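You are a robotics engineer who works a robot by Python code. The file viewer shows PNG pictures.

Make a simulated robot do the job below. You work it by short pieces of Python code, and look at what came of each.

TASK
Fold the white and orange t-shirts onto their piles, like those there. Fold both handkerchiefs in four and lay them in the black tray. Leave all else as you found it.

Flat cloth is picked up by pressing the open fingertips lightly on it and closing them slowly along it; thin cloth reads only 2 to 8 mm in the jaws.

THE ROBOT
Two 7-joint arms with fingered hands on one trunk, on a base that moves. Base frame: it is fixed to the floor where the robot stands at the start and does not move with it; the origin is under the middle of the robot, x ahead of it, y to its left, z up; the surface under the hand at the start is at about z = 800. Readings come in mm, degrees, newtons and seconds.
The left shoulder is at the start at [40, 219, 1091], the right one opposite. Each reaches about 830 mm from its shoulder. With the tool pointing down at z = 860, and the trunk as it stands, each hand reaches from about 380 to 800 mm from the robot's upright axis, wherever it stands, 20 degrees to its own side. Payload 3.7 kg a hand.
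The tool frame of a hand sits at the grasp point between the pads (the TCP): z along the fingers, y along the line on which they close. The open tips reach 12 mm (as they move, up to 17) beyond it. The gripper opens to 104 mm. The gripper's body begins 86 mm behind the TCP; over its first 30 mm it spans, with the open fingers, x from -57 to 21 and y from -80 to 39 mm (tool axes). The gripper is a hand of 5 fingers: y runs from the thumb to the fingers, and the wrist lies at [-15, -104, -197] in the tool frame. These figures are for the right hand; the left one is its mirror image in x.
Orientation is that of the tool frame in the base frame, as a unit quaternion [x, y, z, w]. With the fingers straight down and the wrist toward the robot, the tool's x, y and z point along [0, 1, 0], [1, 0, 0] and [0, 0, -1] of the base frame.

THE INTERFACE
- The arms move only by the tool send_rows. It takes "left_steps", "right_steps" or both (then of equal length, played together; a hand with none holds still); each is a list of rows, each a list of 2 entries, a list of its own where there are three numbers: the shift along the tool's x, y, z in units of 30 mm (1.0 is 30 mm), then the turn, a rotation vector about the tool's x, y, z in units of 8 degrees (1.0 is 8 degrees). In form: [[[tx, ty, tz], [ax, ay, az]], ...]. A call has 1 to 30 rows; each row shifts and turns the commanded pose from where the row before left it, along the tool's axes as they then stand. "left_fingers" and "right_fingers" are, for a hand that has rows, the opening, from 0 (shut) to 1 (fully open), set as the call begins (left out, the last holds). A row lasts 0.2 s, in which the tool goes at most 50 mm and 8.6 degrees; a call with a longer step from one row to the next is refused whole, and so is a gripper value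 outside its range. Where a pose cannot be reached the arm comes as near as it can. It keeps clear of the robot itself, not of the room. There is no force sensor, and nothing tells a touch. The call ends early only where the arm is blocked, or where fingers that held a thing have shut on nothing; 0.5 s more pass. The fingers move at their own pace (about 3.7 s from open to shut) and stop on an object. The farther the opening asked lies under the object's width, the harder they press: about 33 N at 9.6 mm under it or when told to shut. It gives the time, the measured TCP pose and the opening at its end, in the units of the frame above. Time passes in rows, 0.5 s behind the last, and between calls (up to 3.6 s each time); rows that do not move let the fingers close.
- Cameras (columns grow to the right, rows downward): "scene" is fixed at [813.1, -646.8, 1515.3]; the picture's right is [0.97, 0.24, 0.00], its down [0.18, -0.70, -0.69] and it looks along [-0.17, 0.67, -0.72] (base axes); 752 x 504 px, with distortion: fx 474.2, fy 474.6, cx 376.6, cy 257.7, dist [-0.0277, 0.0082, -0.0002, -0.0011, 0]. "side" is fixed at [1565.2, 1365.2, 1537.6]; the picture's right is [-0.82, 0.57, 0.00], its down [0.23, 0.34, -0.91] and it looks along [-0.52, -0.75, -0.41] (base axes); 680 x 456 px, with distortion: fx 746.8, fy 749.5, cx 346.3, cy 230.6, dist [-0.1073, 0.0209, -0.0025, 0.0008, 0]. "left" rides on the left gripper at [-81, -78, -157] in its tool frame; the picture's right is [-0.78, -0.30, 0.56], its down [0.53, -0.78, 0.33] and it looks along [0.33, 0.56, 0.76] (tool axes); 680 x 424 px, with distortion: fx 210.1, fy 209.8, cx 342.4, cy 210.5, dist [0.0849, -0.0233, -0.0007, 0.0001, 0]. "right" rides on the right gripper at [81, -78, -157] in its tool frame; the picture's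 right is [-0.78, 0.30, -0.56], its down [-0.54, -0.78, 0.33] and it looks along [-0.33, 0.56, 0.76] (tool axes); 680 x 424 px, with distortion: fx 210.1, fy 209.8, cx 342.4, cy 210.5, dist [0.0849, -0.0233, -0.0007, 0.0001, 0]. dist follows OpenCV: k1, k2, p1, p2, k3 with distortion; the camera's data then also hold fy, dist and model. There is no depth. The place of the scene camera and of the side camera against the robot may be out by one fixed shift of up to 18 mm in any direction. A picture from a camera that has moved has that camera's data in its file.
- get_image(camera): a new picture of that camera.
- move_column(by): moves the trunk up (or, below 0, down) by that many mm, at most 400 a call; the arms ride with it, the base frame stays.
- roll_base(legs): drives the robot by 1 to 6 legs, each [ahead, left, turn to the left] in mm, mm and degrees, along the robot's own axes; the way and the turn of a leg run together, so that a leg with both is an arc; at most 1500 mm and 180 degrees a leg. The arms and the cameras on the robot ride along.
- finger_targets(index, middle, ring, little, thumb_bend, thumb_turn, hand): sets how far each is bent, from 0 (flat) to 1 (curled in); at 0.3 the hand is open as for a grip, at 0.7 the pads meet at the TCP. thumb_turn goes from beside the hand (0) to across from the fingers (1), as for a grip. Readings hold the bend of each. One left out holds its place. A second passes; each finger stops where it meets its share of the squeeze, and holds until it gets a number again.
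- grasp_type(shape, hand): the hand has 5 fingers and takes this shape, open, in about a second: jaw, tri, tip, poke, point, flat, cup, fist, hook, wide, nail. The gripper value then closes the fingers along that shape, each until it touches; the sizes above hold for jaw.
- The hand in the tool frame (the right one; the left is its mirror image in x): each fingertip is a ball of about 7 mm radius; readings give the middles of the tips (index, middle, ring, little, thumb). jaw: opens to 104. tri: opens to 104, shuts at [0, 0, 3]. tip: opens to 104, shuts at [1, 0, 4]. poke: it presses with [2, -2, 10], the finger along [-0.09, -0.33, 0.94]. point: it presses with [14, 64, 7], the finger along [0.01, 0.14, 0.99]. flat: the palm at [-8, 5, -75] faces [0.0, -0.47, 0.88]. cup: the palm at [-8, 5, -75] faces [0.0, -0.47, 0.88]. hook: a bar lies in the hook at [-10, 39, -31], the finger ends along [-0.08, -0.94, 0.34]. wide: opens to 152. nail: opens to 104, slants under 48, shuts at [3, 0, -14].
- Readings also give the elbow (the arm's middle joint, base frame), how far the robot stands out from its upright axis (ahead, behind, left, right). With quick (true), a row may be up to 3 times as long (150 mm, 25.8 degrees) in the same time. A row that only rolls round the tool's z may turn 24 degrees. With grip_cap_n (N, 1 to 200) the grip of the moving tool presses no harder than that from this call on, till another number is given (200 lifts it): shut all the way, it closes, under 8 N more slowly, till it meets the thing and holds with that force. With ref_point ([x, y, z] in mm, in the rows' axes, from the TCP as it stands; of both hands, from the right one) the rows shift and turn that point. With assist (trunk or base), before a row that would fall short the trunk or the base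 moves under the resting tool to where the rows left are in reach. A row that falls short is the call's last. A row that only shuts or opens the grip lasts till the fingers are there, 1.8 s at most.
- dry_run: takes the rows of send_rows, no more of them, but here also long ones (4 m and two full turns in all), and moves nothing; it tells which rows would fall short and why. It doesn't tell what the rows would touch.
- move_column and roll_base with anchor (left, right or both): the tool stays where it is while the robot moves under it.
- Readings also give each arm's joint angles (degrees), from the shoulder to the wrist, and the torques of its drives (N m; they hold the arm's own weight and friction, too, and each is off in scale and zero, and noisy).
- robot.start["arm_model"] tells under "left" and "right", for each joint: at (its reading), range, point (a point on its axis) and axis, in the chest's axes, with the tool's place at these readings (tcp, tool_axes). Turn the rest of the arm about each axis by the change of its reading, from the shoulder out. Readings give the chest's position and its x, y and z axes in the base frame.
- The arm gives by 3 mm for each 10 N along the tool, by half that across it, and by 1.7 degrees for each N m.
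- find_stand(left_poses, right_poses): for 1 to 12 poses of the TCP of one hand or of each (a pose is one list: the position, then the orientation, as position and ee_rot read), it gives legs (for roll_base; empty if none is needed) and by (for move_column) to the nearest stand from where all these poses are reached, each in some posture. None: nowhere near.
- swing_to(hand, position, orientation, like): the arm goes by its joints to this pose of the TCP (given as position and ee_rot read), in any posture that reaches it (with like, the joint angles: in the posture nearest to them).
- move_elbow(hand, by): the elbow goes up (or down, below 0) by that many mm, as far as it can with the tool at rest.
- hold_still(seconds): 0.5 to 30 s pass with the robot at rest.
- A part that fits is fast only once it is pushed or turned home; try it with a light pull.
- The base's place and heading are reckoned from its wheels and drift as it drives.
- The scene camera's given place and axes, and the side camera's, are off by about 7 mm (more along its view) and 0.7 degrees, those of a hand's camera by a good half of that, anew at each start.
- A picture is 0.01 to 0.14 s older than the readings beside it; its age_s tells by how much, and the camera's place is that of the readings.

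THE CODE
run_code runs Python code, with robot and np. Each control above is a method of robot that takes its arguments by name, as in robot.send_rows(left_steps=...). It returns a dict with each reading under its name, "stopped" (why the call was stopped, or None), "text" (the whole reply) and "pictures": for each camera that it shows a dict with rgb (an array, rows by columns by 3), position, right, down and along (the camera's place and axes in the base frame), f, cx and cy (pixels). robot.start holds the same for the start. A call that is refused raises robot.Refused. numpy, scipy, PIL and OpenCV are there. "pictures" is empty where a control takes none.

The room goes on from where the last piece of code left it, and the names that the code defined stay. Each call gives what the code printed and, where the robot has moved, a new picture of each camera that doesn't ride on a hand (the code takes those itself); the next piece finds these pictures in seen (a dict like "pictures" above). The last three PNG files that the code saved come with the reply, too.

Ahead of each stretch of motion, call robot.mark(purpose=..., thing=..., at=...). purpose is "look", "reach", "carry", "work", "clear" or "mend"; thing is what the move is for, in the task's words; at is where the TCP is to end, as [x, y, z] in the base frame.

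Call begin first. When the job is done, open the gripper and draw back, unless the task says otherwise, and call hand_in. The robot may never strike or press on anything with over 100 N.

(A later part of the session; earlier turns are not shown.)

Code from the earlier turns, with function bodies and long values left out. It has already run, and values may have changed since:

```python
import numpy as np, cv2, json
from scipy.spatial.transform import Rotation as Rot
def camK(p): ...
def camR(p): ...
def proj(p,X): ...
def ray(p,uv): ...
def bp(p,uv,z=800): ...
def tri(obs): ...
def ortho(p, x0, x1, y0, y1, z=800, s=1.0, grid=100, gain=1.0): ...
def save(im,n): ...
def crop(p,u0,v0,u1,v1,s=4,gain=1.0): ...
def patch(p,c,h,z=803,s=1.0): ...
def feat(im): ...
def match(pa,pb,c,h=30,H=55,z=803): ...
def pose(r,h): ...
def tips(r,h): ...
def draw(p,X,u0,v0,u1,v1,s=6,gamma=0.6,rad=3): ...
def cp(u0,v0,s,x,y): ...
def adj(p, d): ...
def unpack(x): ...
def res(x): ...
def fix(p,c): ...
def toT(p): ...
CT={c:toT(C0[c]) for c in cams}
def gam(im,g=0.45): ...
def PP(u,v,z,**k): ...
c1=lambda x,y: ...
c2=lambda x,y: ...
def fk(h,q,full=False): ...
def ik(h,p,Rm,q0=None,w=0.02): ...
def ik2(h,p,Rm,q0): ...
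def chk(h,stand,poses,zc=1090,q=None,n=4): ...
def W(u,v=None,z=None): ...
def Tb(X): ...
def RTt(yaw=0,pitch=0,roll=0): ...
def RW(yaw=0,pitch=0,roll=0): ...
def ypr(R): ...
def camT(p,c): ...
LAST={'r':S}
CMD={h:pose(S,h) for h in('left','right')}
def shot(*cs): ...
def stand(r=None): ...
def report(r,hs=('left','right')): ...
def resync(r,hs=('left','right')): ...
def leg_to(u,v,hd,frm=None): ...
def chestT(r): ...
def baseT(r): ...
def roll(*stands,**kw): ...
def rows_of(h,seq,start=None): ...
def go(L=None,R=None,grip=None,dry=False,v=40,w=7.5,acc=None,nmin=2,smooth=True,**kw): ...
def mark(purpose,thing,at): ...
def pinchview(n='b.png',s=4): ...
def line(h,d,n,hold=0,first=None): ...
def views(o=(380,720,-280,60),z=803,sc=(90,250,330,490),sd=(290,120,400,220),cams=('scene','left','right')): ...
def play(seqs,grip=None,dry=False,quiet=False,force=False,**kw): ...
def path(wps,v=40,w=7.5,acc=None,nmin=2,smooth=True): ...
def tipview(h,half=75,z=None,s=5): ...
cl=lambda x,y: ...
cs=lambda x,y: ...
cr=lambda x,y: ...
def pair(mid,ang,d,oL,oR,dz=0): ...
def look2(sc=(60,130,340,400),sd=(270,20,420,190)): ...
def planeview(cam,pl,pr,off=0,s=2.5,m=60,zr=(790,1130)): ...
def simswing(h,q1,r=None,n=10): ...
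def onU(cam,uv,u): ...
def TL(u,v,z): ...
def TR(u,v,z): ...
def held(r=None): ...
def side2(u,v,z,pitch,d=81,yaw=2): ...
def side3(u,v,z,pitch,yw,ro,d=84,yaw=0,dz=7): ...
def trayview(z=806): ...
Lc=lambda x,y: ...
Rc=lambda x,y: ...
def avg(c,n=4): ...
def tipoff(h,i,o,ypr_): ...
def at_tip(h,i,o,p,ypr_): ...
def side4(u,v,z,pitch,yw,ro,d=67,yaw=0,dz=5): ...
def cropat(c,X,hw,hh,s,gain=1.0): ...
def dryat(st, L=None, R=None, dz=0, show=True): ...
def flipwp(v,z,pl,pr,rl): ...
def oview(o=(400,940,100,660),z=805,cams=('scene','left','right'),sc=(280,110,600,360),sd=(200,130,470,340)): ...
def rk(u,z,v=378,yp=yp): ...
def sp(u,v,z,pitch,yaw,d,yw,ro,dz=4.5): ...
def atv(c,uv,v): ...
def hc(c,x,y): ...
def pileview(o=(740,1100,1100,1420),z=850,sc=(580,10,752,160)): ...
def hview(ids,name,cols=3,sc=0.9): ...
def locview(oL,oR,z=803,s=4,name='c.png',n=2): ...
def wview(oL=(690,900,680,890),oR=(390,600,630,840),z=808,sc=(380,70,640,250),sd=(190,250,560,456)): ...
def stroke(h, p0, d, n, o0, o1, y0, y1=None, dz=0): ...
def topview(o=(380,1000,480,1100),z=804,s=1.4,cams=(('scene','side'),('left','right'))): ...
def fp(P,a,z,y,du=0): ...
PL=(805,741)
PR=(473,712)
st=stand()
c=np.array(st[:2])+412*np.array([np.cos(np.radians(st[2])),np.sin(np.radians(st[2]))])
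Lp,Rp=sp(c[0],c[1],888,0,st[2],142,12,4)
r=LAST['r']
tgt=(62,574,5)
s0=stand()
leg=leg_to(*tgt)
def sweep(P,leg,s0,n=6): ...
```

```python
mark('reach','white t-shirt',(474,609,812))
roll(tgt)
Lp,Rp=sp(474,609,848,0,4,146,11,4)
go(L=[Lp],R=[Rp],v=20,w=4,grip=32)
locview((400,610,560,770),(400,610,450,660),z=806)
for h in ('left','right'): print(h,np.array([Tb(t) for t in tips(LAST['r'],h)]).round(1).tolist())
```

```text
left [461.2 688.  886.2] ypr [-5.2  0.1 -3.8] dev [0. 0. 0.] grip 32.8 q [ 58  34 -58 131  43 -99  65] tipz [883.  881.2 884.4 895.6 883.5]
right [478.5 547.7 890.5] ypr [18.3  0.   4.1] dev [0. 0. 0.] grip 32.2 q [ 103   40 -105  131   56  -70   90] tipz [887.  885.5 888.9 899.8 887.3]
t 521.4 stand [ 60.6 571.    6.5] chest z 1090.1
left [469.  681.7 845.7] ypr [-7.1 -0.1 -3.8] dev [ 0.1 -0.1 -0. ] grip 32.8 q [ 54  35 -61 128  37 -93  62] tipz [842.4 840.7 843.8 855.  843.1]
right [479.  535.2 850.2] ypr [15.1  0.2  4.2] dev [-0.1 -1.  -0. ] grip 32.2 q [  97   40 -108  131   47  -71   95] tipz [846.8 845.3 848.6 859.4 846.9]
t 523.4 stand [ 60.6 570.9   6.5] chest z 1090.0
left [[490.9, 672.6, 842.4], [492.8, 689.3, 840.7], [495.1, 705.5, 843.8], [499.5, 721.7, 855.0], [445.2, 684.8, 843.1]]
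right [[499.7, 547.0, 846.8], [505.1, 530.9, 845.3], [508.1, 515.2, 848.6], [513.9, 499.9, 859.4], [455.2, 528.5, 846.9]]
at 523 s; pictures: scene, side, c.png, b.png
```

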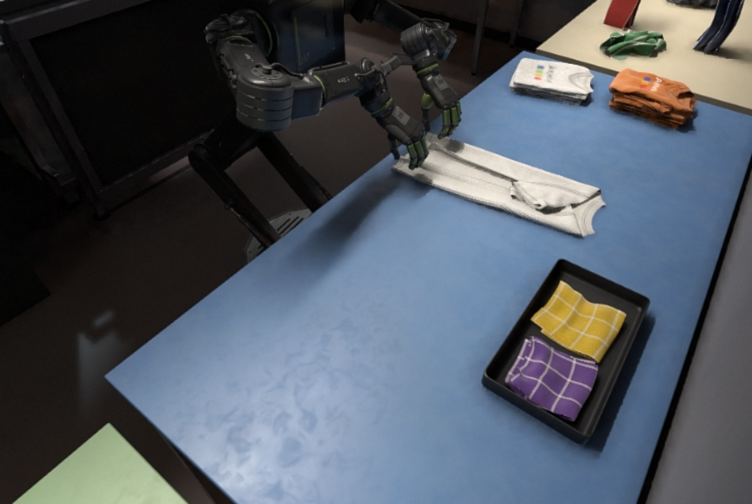

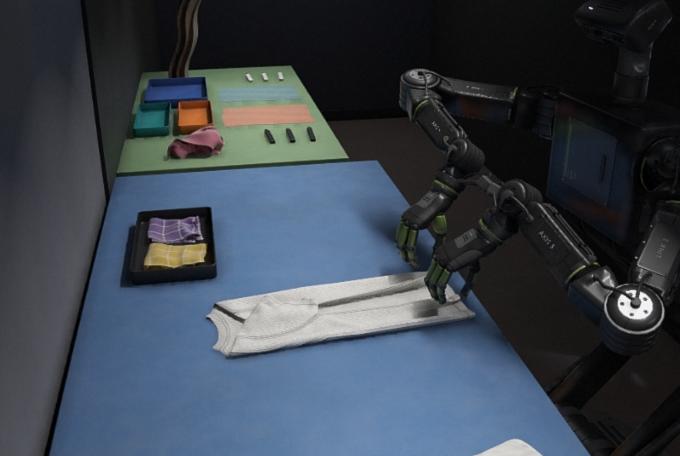

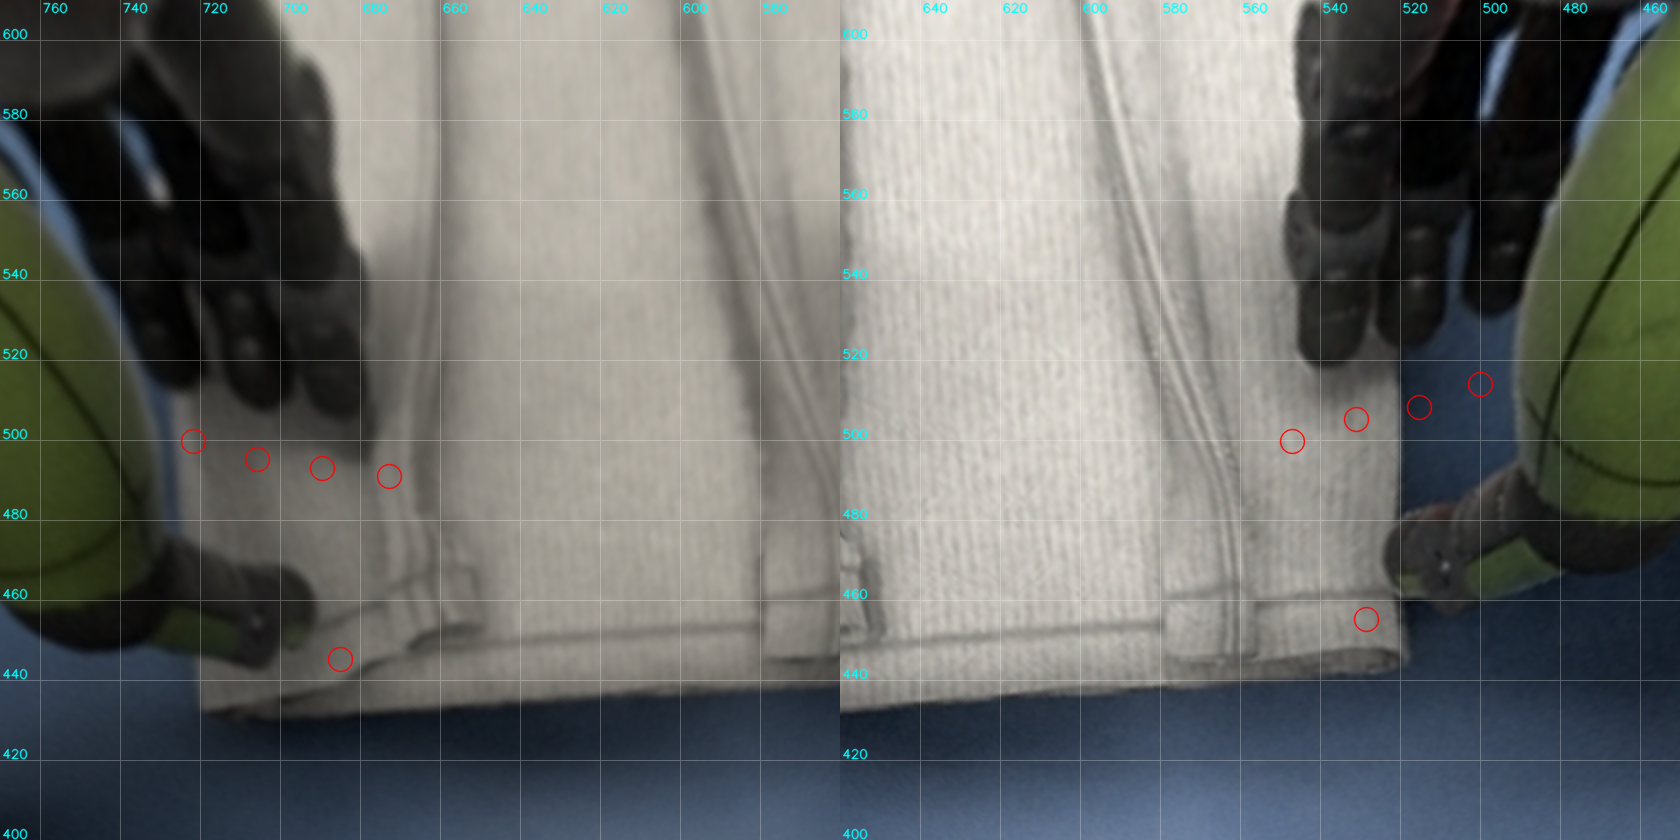

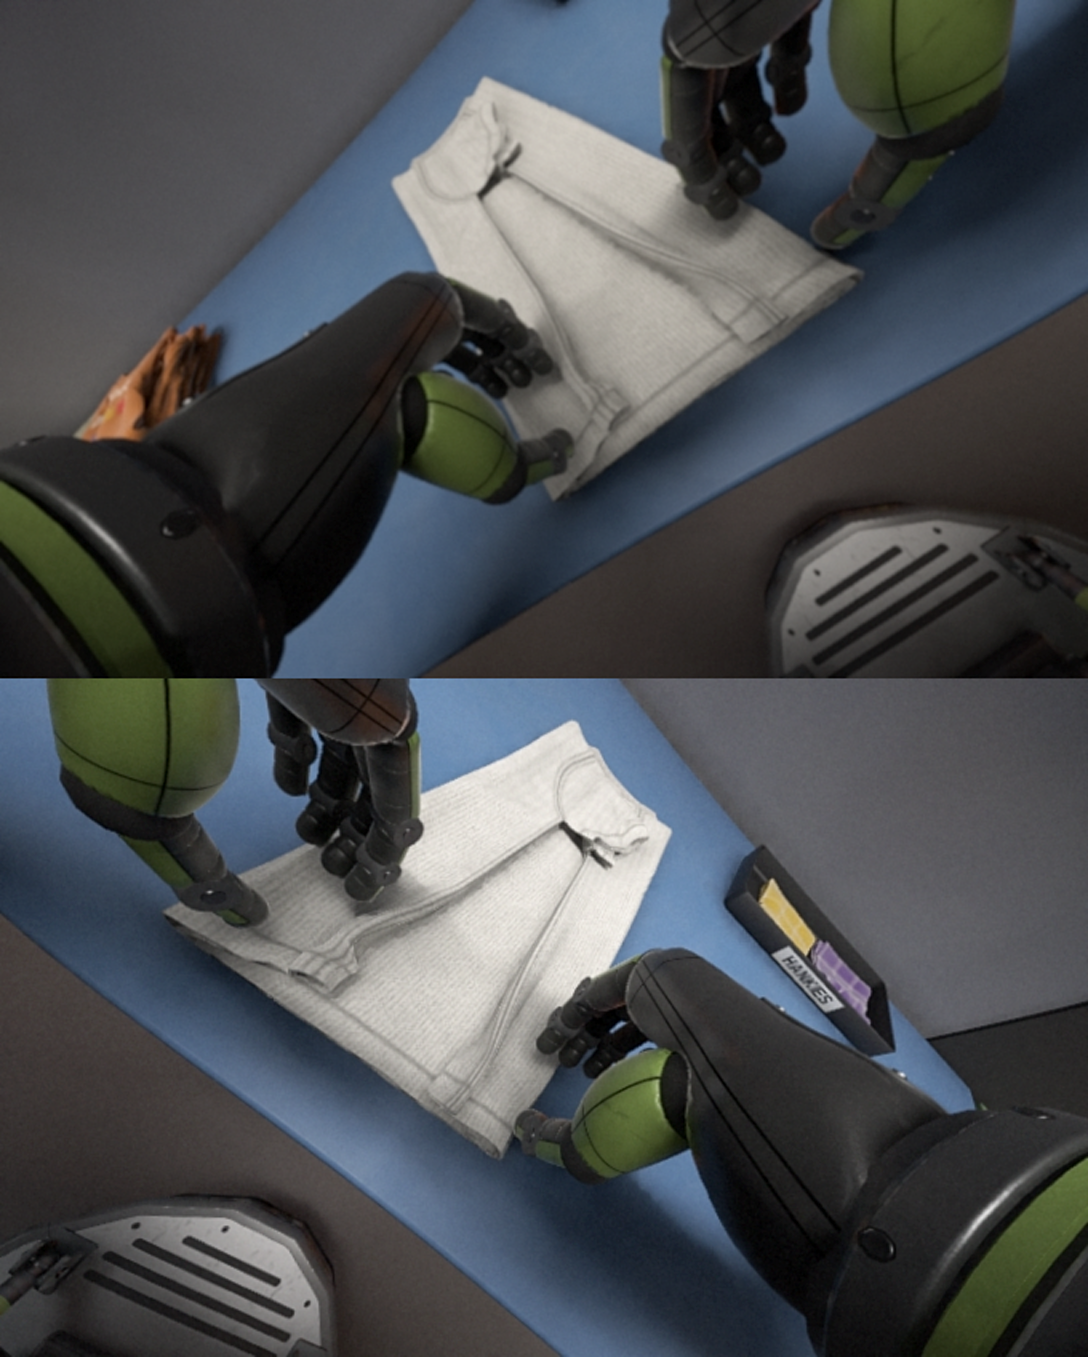

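```python
save(np.hstack([ortho(CT[c],400,1000,440,840,z=806,s=1.6,grid=50) for c in ('left','right')]),'a.png')
go(L=[(467.5,694,826,-7,1,-4),(467.5,694,809,-7,1,-4)],R=[(477,547.5,830,15,1,4),(477,547.5,812.5,15,1,4)],v=10,w=4,grip=34)
locview((400,610,560,770),(400,610,450,660),z=806)
```

```text
left [467.8 694.2 813.6] ypr [-7.   1.  -3.9] dev [0.3 0.2 4.6] grip 35.7 q [ 49  38 -62 128  32 -86  61] tipz [810.7 808.8 812.3 823.3 809.8]
right [477.1 547.7 817.9] ypr [15.1  1.3  4.1] dev [0.1 0.2 5.4] grip 34.8 q [  93   37 -111  129   39  -71   99] tipz [814.9 813.4 815.8 826.9 814. ]
t 525.3 stand [ 60.6 570.9   6.5] chest z 1090.2
at 525 s; pictures: scene, side, a.png, c.png, b.png
```

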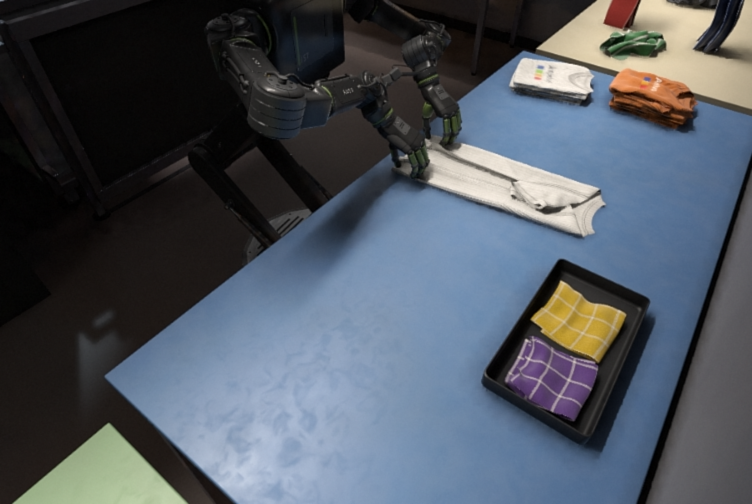

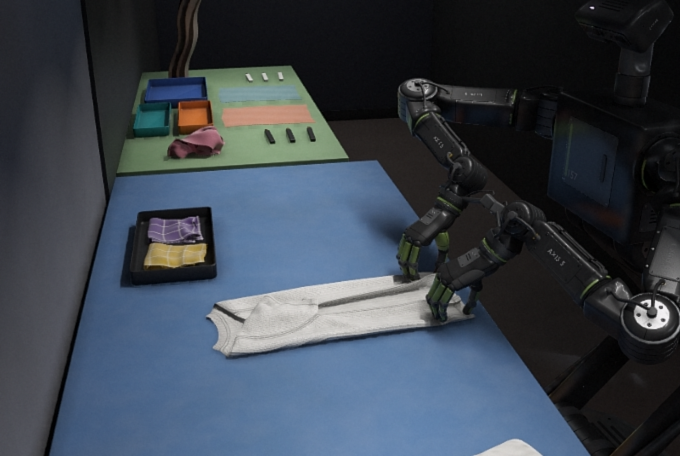

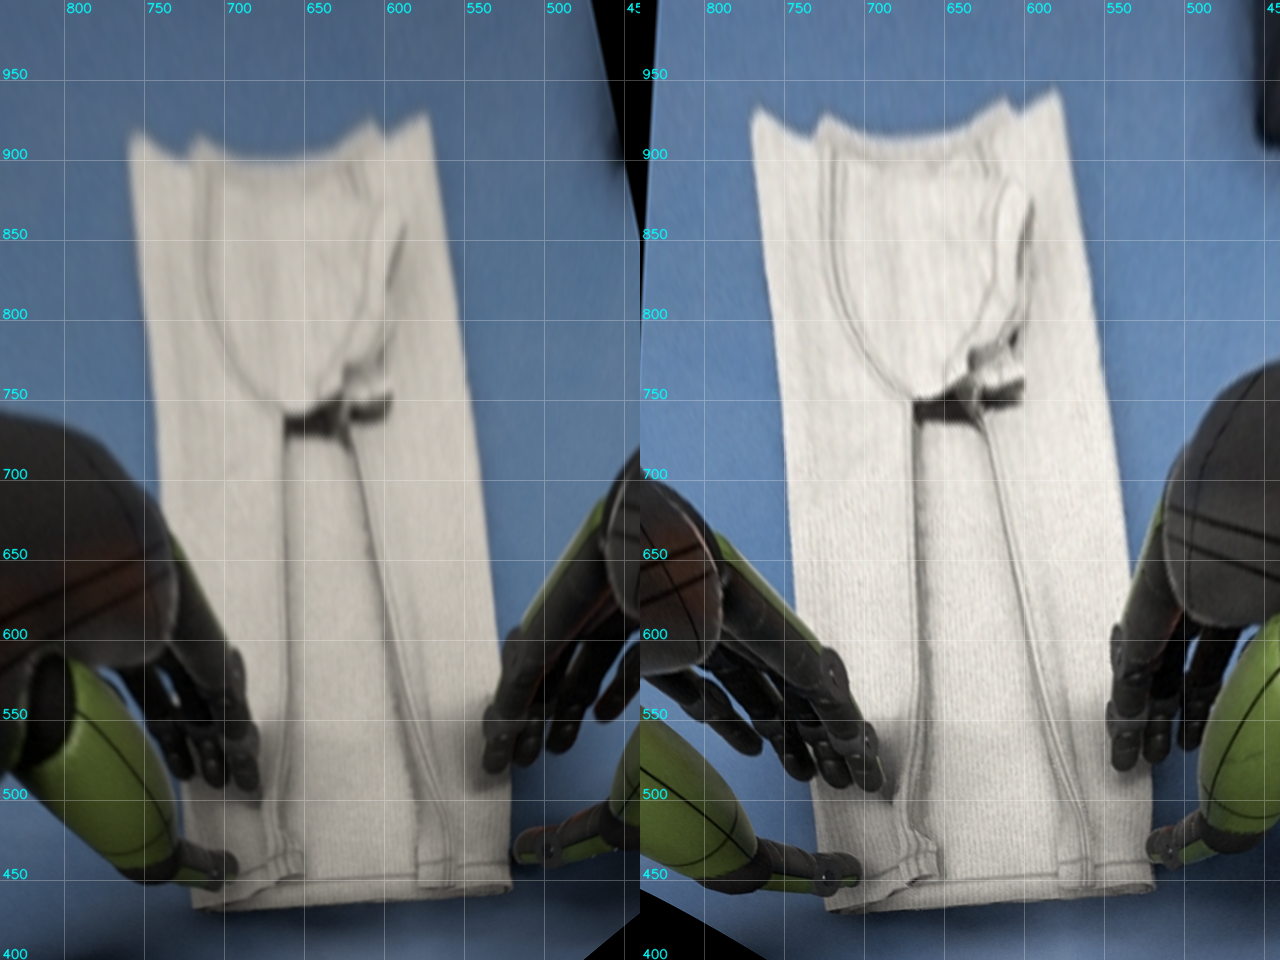

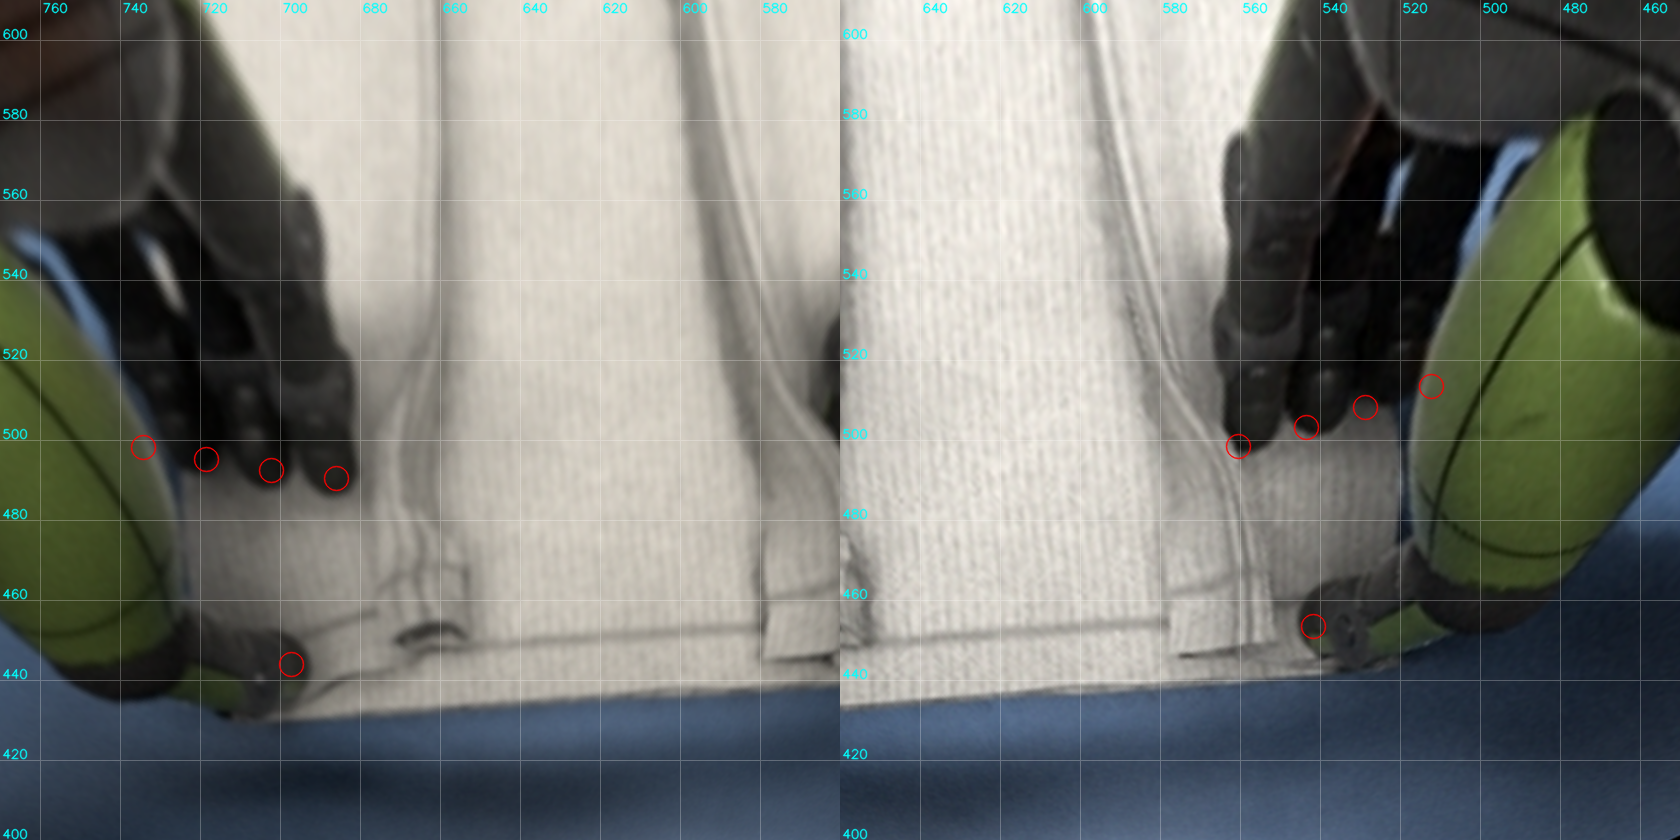

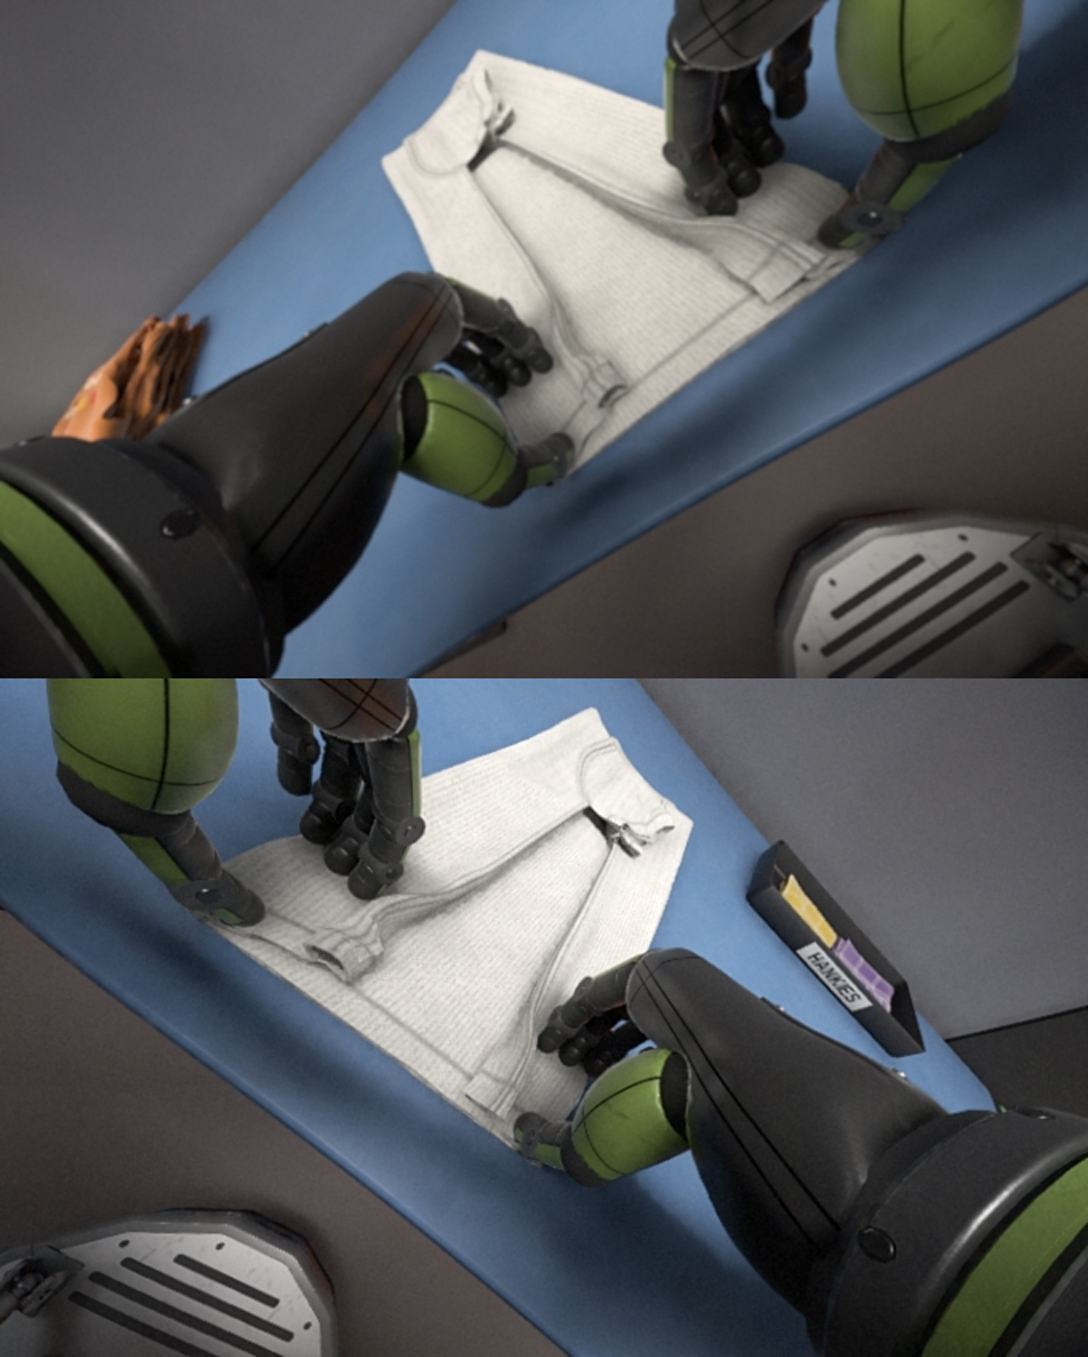

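```python
mark('work','white t-shirt',(880,664,845))
play({'left':line('left',(9,1,0),7,hold=3),'right':line('right',(9,1,0),7,hold=3,first=(0,0,0.5))},grip=0)
held()
ax=np.array([np.cos(np.radians(5.8)),np.sin(np.radians(5.8))])
P0=np.array([437,620.])
def hp(a,z,pitch,d=147,yaw=4.5,yw=11):
    c=P0+a*ax; return sp(c[0],c[1],z,pitch,yaw,d,yw,4)
print(np.round(hp(44.5,811,1)), Tb(CMD['left'][0]),Tb(CMD['right'][0]))
l,r_=hp(54,868,0)
go(L=[l],R=[r_],v=18)
held()
look2(sc=(360,90,640,280),sd=(190,200,520,400))
```

```text
left [476.7 694.6 813.5] ypr [-7.2  1.1 -4.1] dev [ 0.2 -0.4  4.5] grip 0.0 q [ 49  38 -62 126  33 -85  60] tipz [809.7 810.2 810.7 822.5 810.4]
right [486.7 548.5 818. ] ypr [15.1  1.4  4.2] dev [ 0.7 -0.   5. ] grip 0.0 q [  93   37 -110  127   40  -70   98] tipz [814.7 814.6 816.4 826.9 814.7]
t 527.8 stand [ 60.6 570.9   6.5] chest z 1090.1
left [[-5.9, 3.5, 4.3], [11.3, 2.6, 2.6], [-0.4, -10.1, 2.9]]
right [[6.1, 2.3, 3.8], [-6.8, 2.9, 3.0], [1.5, -12.2, 3.1]]
[[476. 698. 809.  -6.   1.  -4.]
 [487. 551. 813.  16.   1.   4.]] [476.5 695.  809. ] [486.  548.5 813. ]
left [485.4 699.1 865.6] ypr [-6.4 -0.  -4.1] dev [ 0.4  0.4 -0.1] grip 0.0 q [ 56  36 -58 126  41 -92  59] tipz [862.2 861.1 862.8 874.6 863.7]
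right [497.  551.5 869.8] ypr [15.5  0.1  4.3] dev [ 0.6 -0.7 -0.5] grip 0.0 q [ 100   38 -106  127   52  -70   92] tipz [865.9 865.3 868.2 878.7 866.8]
t 529.5 stand [ 60.6 570.9   6.5] chest z 1090.9
left [[-7.2, 1.9, 3.9], [12.6, 3.3, 3.6], [0.4, -3.3, 1.9]]
right [[5.8, 3.3, 4.4], [-6.9, 3.4, 4.0], [1.5, -12.2, 3.1]]
at 530 s; pictures: scene, side, b.png
```

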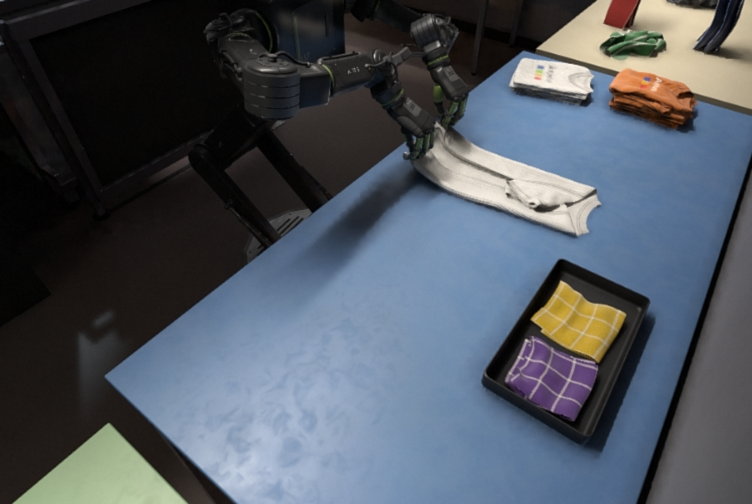

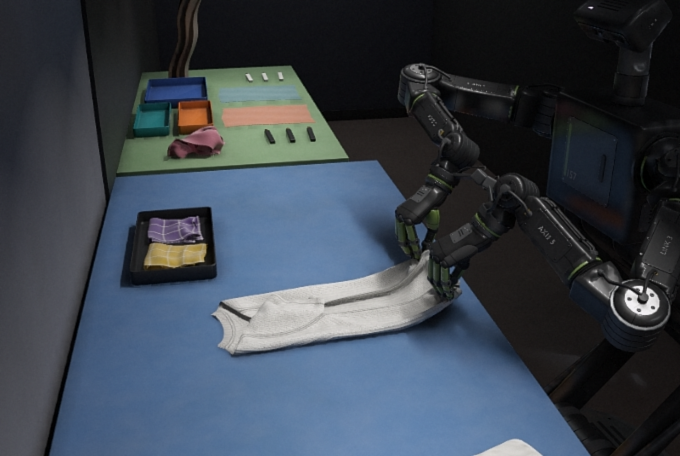

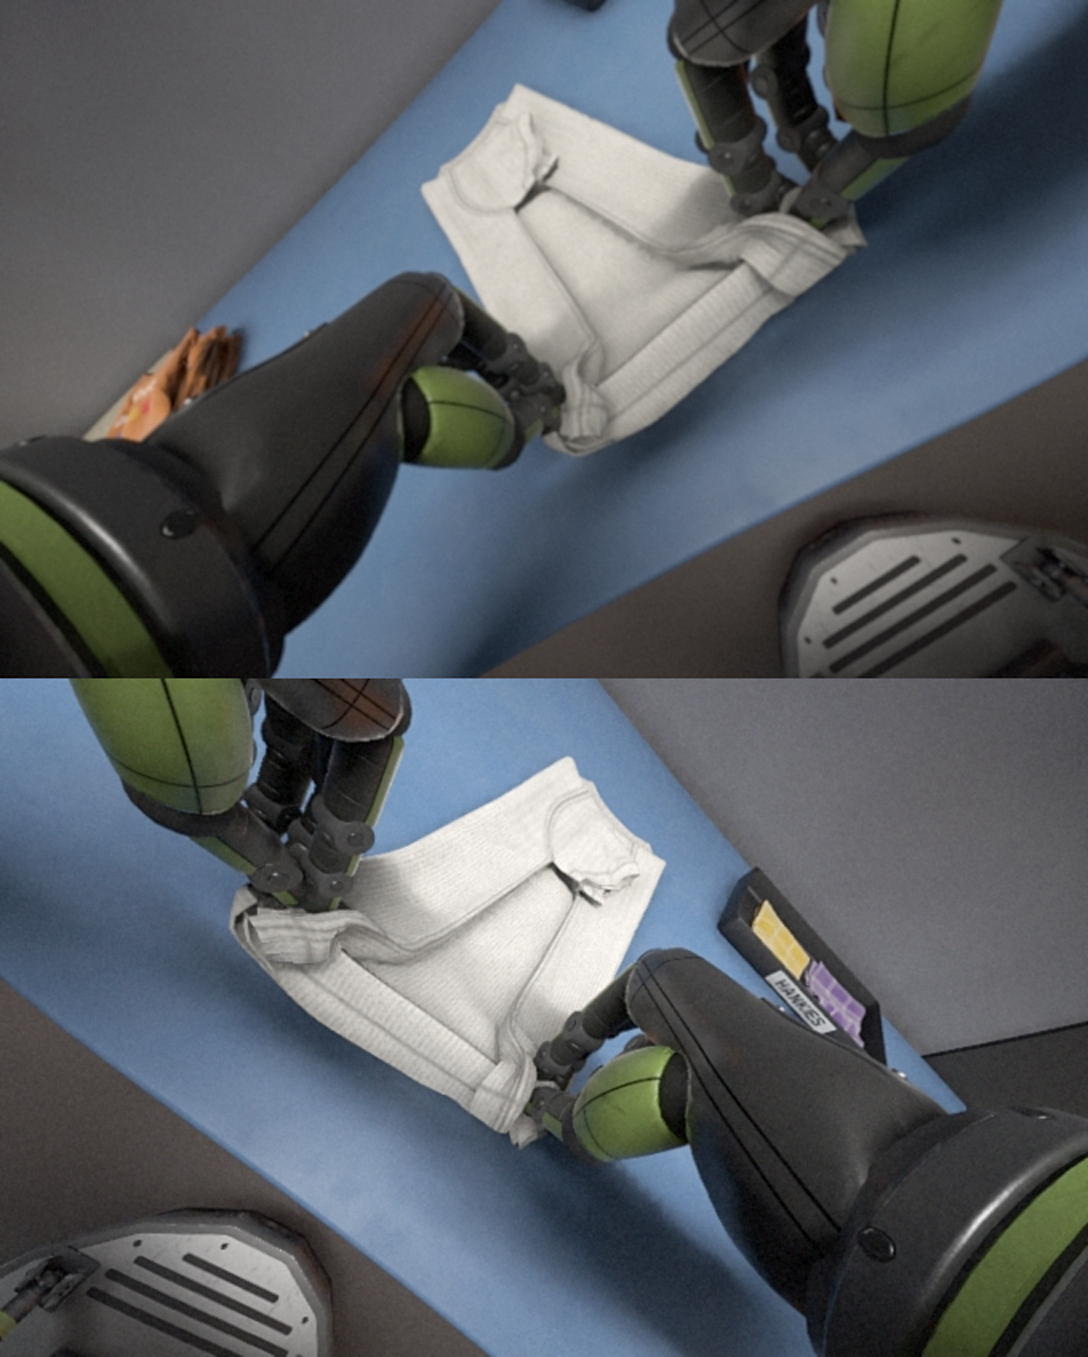

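```python
for pe in (0,8,15):
    wp=[hp(110,920,0),hp(175,972,0),hp(240,990,pe*0.3),hp(305,965,pe*0.6),hp(362,912,pe),hp(394,868,pe),hp(402,846,pe)]
    print(pe); go(L=[w[0] for w in wp],R=[w[1] for w in wp],v=36,dry=True)
    c=[hp(402,846,pe),hp(425,850,pe),hp(435,900,pe)]
    dryat(stand(),L=[w[0] for w in c],R=[w[1] for w in c])
```

```text
0
15 rows: left hand would fall short: row 12, 13, 14, 15 (row 12: the arm is stretched; short by 15.0 mm and 0.0 degrees; no clear posture reaches the last pose from here; it does with the base 100.0 mm ahead and 0.0 to the left; with assist the robot looks for a place from which the rows are in reach)
right hand would fall short: row 12, 13, 14, 15 (row 12: the arm is stretched; short by 3.0 mm and 0.0 degrees; no clear posture reaches the last pose from here; it does with the base 100.0 mm ahead and 0.0 to the left; with assist the robot looks for a place from which the rows are in reach)
[ 60.64 570.95   6.5 ] 0 left hand would fall short: row 1, 2, 3 (row 1: the arm is stretched; short by 47.0 mm and 0.0 degrees; no clear posture reaches the last pose from here; it does with the base 200.0 mm ahead and 0.0 to the left; with assist the robot looks for a place from which the rows are in reach)
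right hand would fall short: row 1, 2, 3 (row 1: the arm is stretched; short by 39.0 mm and 0.0 degrees; no clear posture reaches the last pose from here; it does with the base 200.0 mm ahead and 0.0 to the left; with assist the robot looks for a place from which the rows are in reach)
8
15 rows: left hand would fall short: row 13, 14, 15 (row 13: the arm is stretched; short by 8.0 mm and 0.0 degrees; no clear posture reaches the last pose from here; it does with the base 100.0 mm ahead and 0.0 to the left; with assist the robot looks for a place from which the rows are in reach)
right hand would fall short: row 14, 15 (row 14: the arm is stretched; short by 16.0 mm and 0.0 degrees; no clear posture reaches the last pose from here; it does with the base 100.0 mm ahead and 0.0 to the left; with assist the robot looks for a place from which the rows are in reach)
[ 60.64 570.95   6.5 ] 0 left hand would fall short: row 1, 2, 3 (row 1: the arm is stretched; short by 23.0 mm and 1.0 degrees; no clear posture reaches the last pose from here; it does with the base 100.0 mm ahead and 0.0 to the left; with assist the robot looks for a place from which the rows are in reach)
right hand would fall short: row 1, 2, 3 (row 1: the arm is stretched; short by 16.0 mm and 0.0 degrees; no clear posture reaches the last pose from here; it does with the base 100.0 mm ahead and 0.0 to the left; with assist the robot looks for a place from which the rows are in reach)
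15
15 rows: left hand would fall short: row 15 (row 15: the arm is stretched; short by 6.0 mm and 0.0 degrees; the last pose is in reach with the trunk moved by -50.0 mm; with assist the robot looks for a place from which the rows are in reach)
[ 60.64 570.95   6.5 ] 0 left hand would fall short: row 1, 2, 3 (row 1: the arm is stretched; short by 5.0 mm and 0.0 degrees; no clear posture reaches the last pose from here; it does with the base 100.0 mm ahead and 0.0 to the left; with assist the robot looks for a place from which the rows are in reach)
right hand would fall short: row 2, 3 (row 2: the arm is stretched; short by 18.0 mm and 0.0 degrees; no clear posture reaches the last pose from here; it does with the base 100.0 mm ahead and 0.0 to the left; with assist the robot looks for a place from which the rows are in reach)
at 530 s; pictures: scene, side
```

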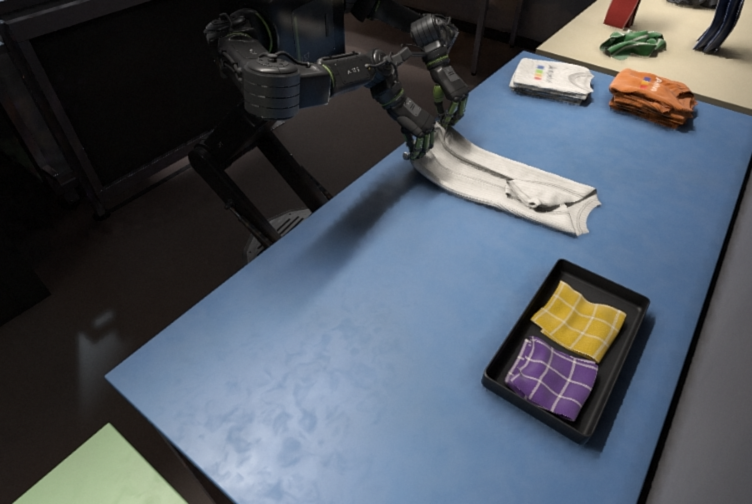

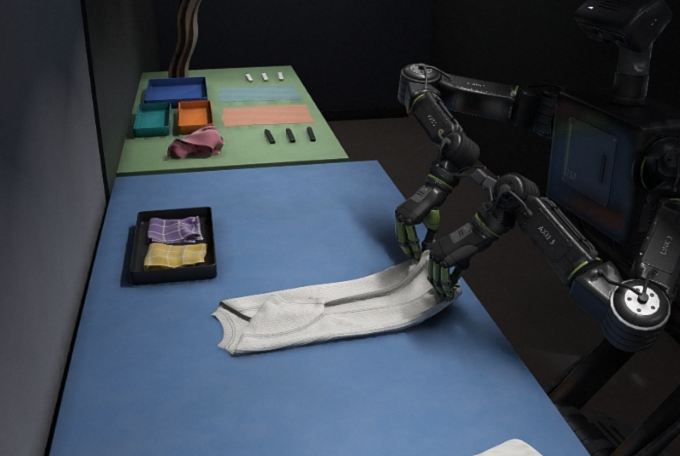

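```python
wp=[hp(108,922,0),hp(168,971,0)]
go(L=[w[0] for w in wp],R=[w[1] for w in wp],v=36,acc=1)
s=stand(); roll((s[0]+135*ax[0],s[1]+135*ax[1],s[2]))
wp=[hp(345,935,-3),hp(378,893,-6),hp(394,866,-8)]
go(L=[w[0] for w in wp],R=[w[1] for w in wp],v=30,acc=1)
held()
look2(sc=(400,90,660,280),sd=(170,200,480,400))
save(np.hstack([ortho(CT[c],600,1000,480,820,z=812,s=1.8,grid=50) for c in ('scene','left','right')]),'c.png')
```

```text
left [598.8 710.5 968.6] ypr [-6.6 -0.1 -4. ] dev [ 0.4  0.2 -0.1] grip 0.0 q [ 74  27 -53  98  53 -92  44] tipz [965.2 964.1 965.8 977.6 966.7]
right [610.3 562.7 973.4] ypr [15.5  0.2  4.2] dev [ 0.4 -1.   0.1] grip 0.0 q [108  33 -99 100  74 -66  66] tipz [969.5 968.9 971.8 982.3 971.3]
t 531.4 stand [ 60.6 570.9   6.5] chest z 1089.6
left [739.  725.1 968.2] ypr [-6.6  0.2 -3.8] dev [0. 0. 0.] grip 0.0 q [ 74  27 -53  98  52 -92  44] tipz [964.8 963.8 965.5 977.4 966.3]
right [749.7 577.9 973.3] ypr [15.5 -0.1  4.1] dev [0. 0. 0.] grip 0.0 q [108  32 -99 100  74 -66  65] tipz [969.3 968.8 971.8 982.4 970.9]
t 533.5 stand [204.6 581.1   6.8] chest z 1089.8
left [823.1 733.  863. ] ypr [-6.7 -8.3 -3.9] dev [-0.1 -0.1 -0.8] grip 0.0 q [ 72  16 -57  66  51 -79  28] tipz [859.4 858.1 860.4 871.9 861.6]
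right [835.  586.5 868.2] ypr [15.7 -8.   4.2] dev [ 0.3 -0.  -0. ] grip 0.0 q [  95   20 -101   68   80  -58   46] tipz [864.  863.3 866.7 877.  867.4]
t 535.2 stand [204.6 581.1   6.8] chest z 1089.8
left [[-7.2, 1.9, 3.9], [12.6, 3.3, 3.6], [0.4, -3.3, 1.9]]
right [[5.8, 2.4, 4.3], [-6.9, 3.4, 4.0], [1.3, -11.5, 2.5]]
at 535 s; pictures: scene, side, b.png, c.png
```

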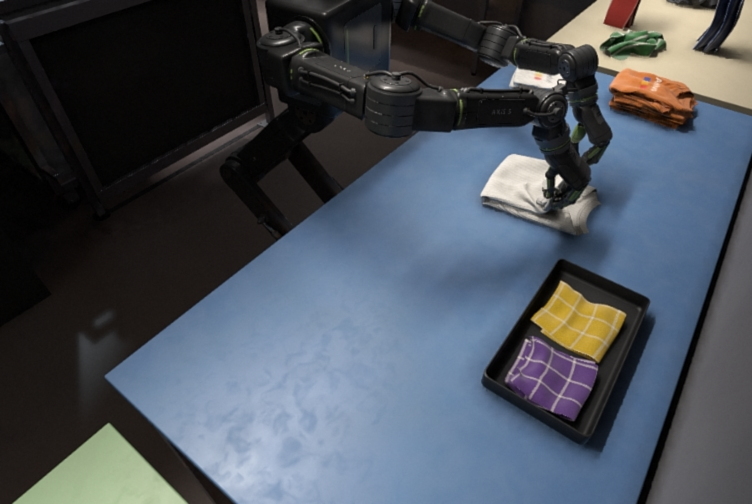

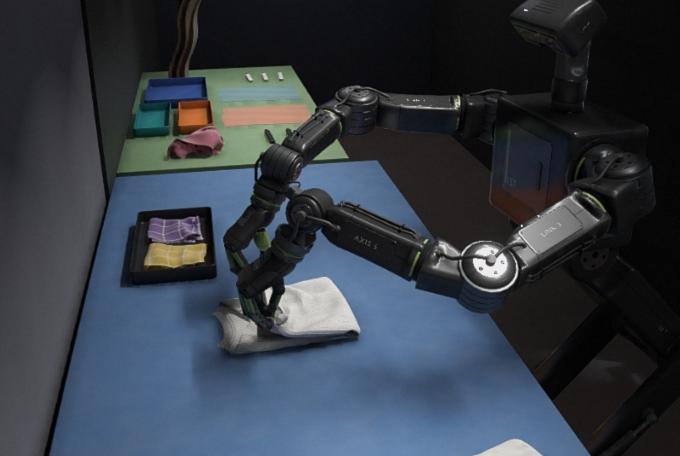

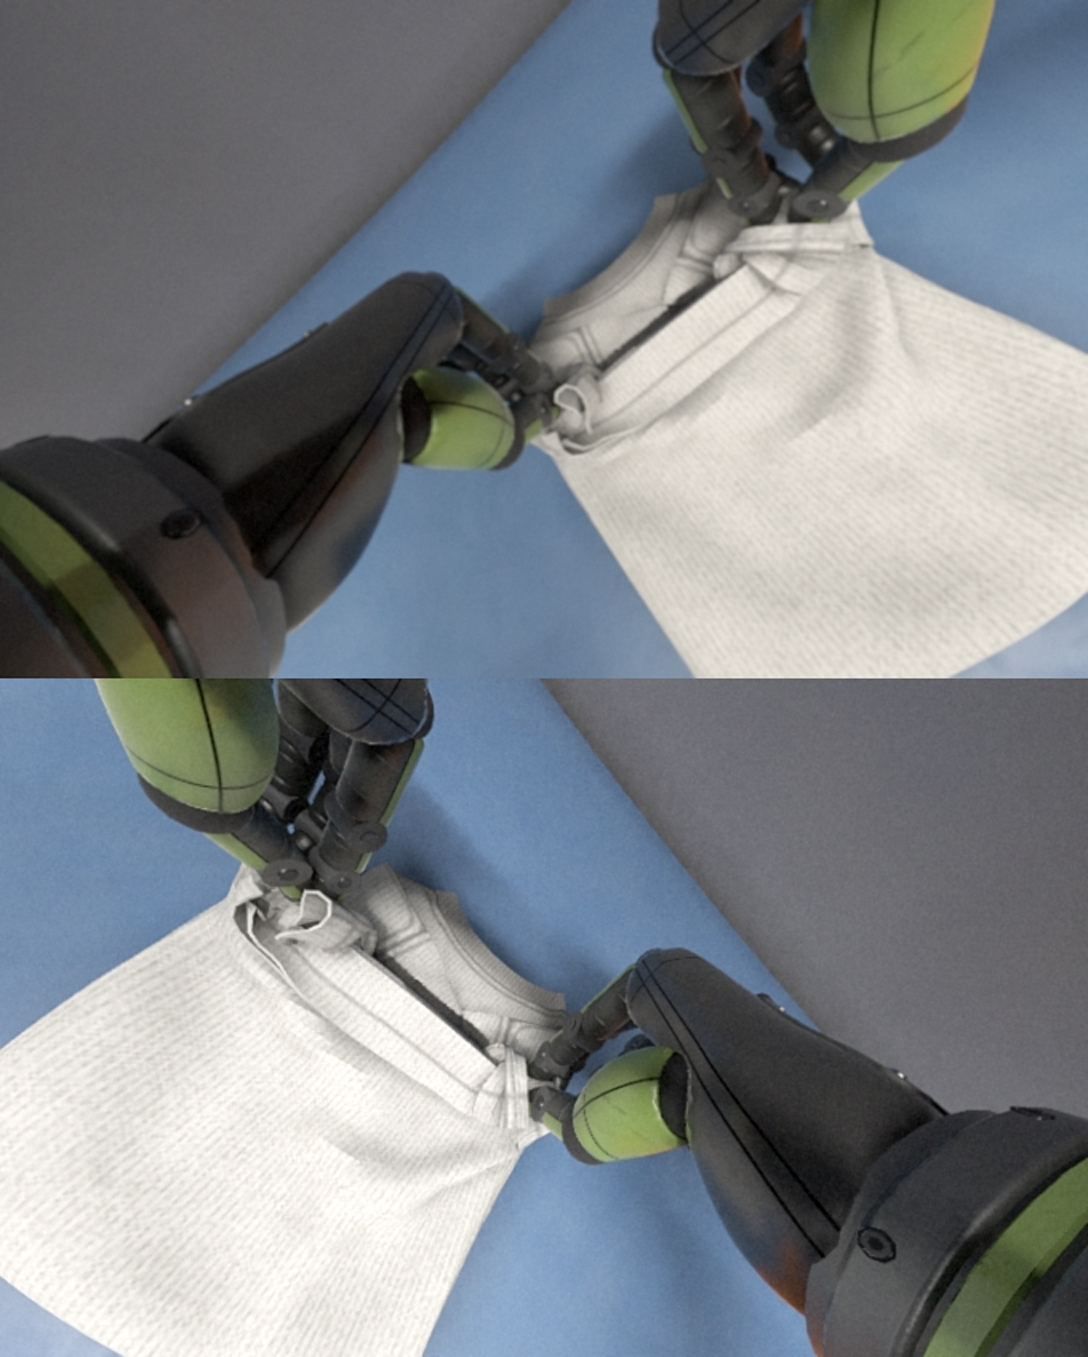

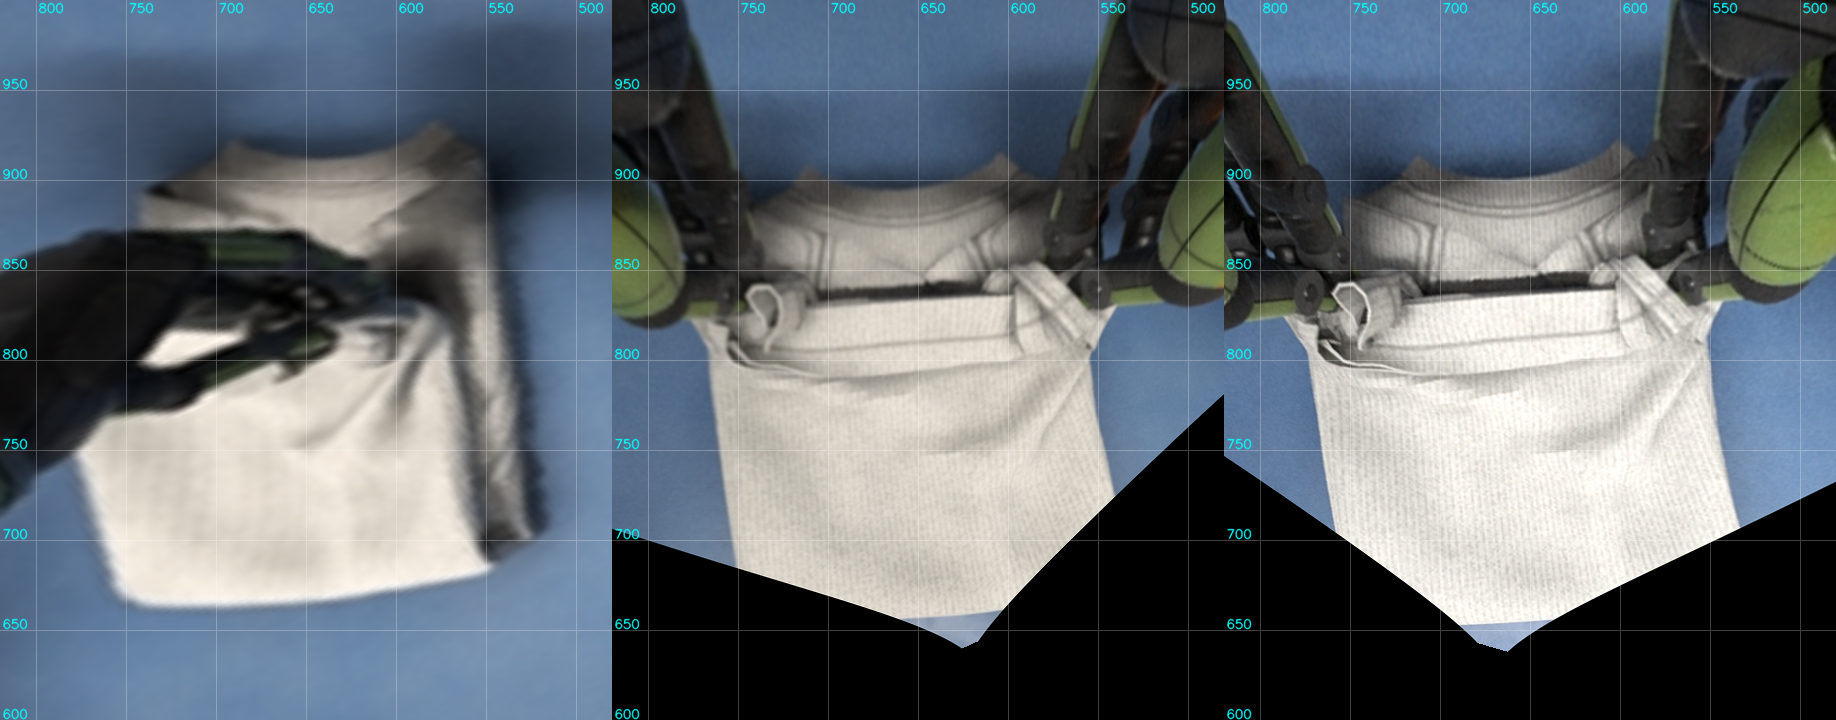

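```python
wp=[hp(401,850,0),hp(402,840,6)]
go(L=[w[0] for w in wp],R=[w[1] for w in wp],v=12,w=5)
wp=[hp(432,841,10)]
p=path({'left':[wp[0][0]],'right':[wp[0][1]]},v=5,w=5,acc=0,nmin=7)
play(p,grip=38)
def fview(o=(640,960,500,820),z=825,sc=(440,120,640,260),sd=(190,240,400,380)):
    look2(sc=sc,sd=sd)
    A=gam(crop(CT['scene'],*sc,s=940/(sc[2]-sc[0])),1.1); B=crop(CT['side'],*sd,s=940/(sd[2]-sd[0])); n=min(len(A),len(B)); save(np.hstack([A[:n],B[:n]]),'a.png')
    save(gam(cv2.resize(np.vstack([CT['left']['rgb'],CT['right']['rgb']]),None,fx=1.7,fy=1.7,interpolation=cv2.INTER_CUBIC),1.3),'b.png')
    save(np.hstack([ortho(CT[c],*o,z=z,s=2.8,grid=50) for c in ('left','right')]),'c.png')
fview()
```

```text
left [830.6 734.3 837. ] ypr [-6.5  6.  -4.1] dev [-0.6  0.4 -0.8] grip 0.0 q [ 63  22 -57  78  40 -65  35] tipz [833.8 832.9 834.1 846.1 834.7]
right [843.  587.7 842.1] ypr [15.4  5.9  4.3] dev [ 0.3  0.3 -0.1] grip 0.0 q [  92   26 -105   80   57  -47   65] tipz [839.2 838.  840.5 851.  838.8]
t 536.5 stand [204.6 581.1   6.8] chest z 1089.8
left [861.4 736.7 838.1] ypr [-6.6  9.9 -4. ] dev [ 0.4 -0.2 -0.6] grip 38.3 q [ 63  20 -57  72  38 -59  32] tipz [838.6 837.9 841.1 852.1 829.8]
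right [872.5 589.9 843.6] ypr [15.5  9.9  3.8] dev [-0.1 -0.5  0.4] grip 38.9 q [  91   23 -105   75   54  -43   65] tipz [844.5 843.6 847.  857.2 836.4]
t 538.4 stand [204.6 581.1   6.8] chest z 1090.3
at 538 s; pictures: scene, side, a.png, b.png, c.png
```

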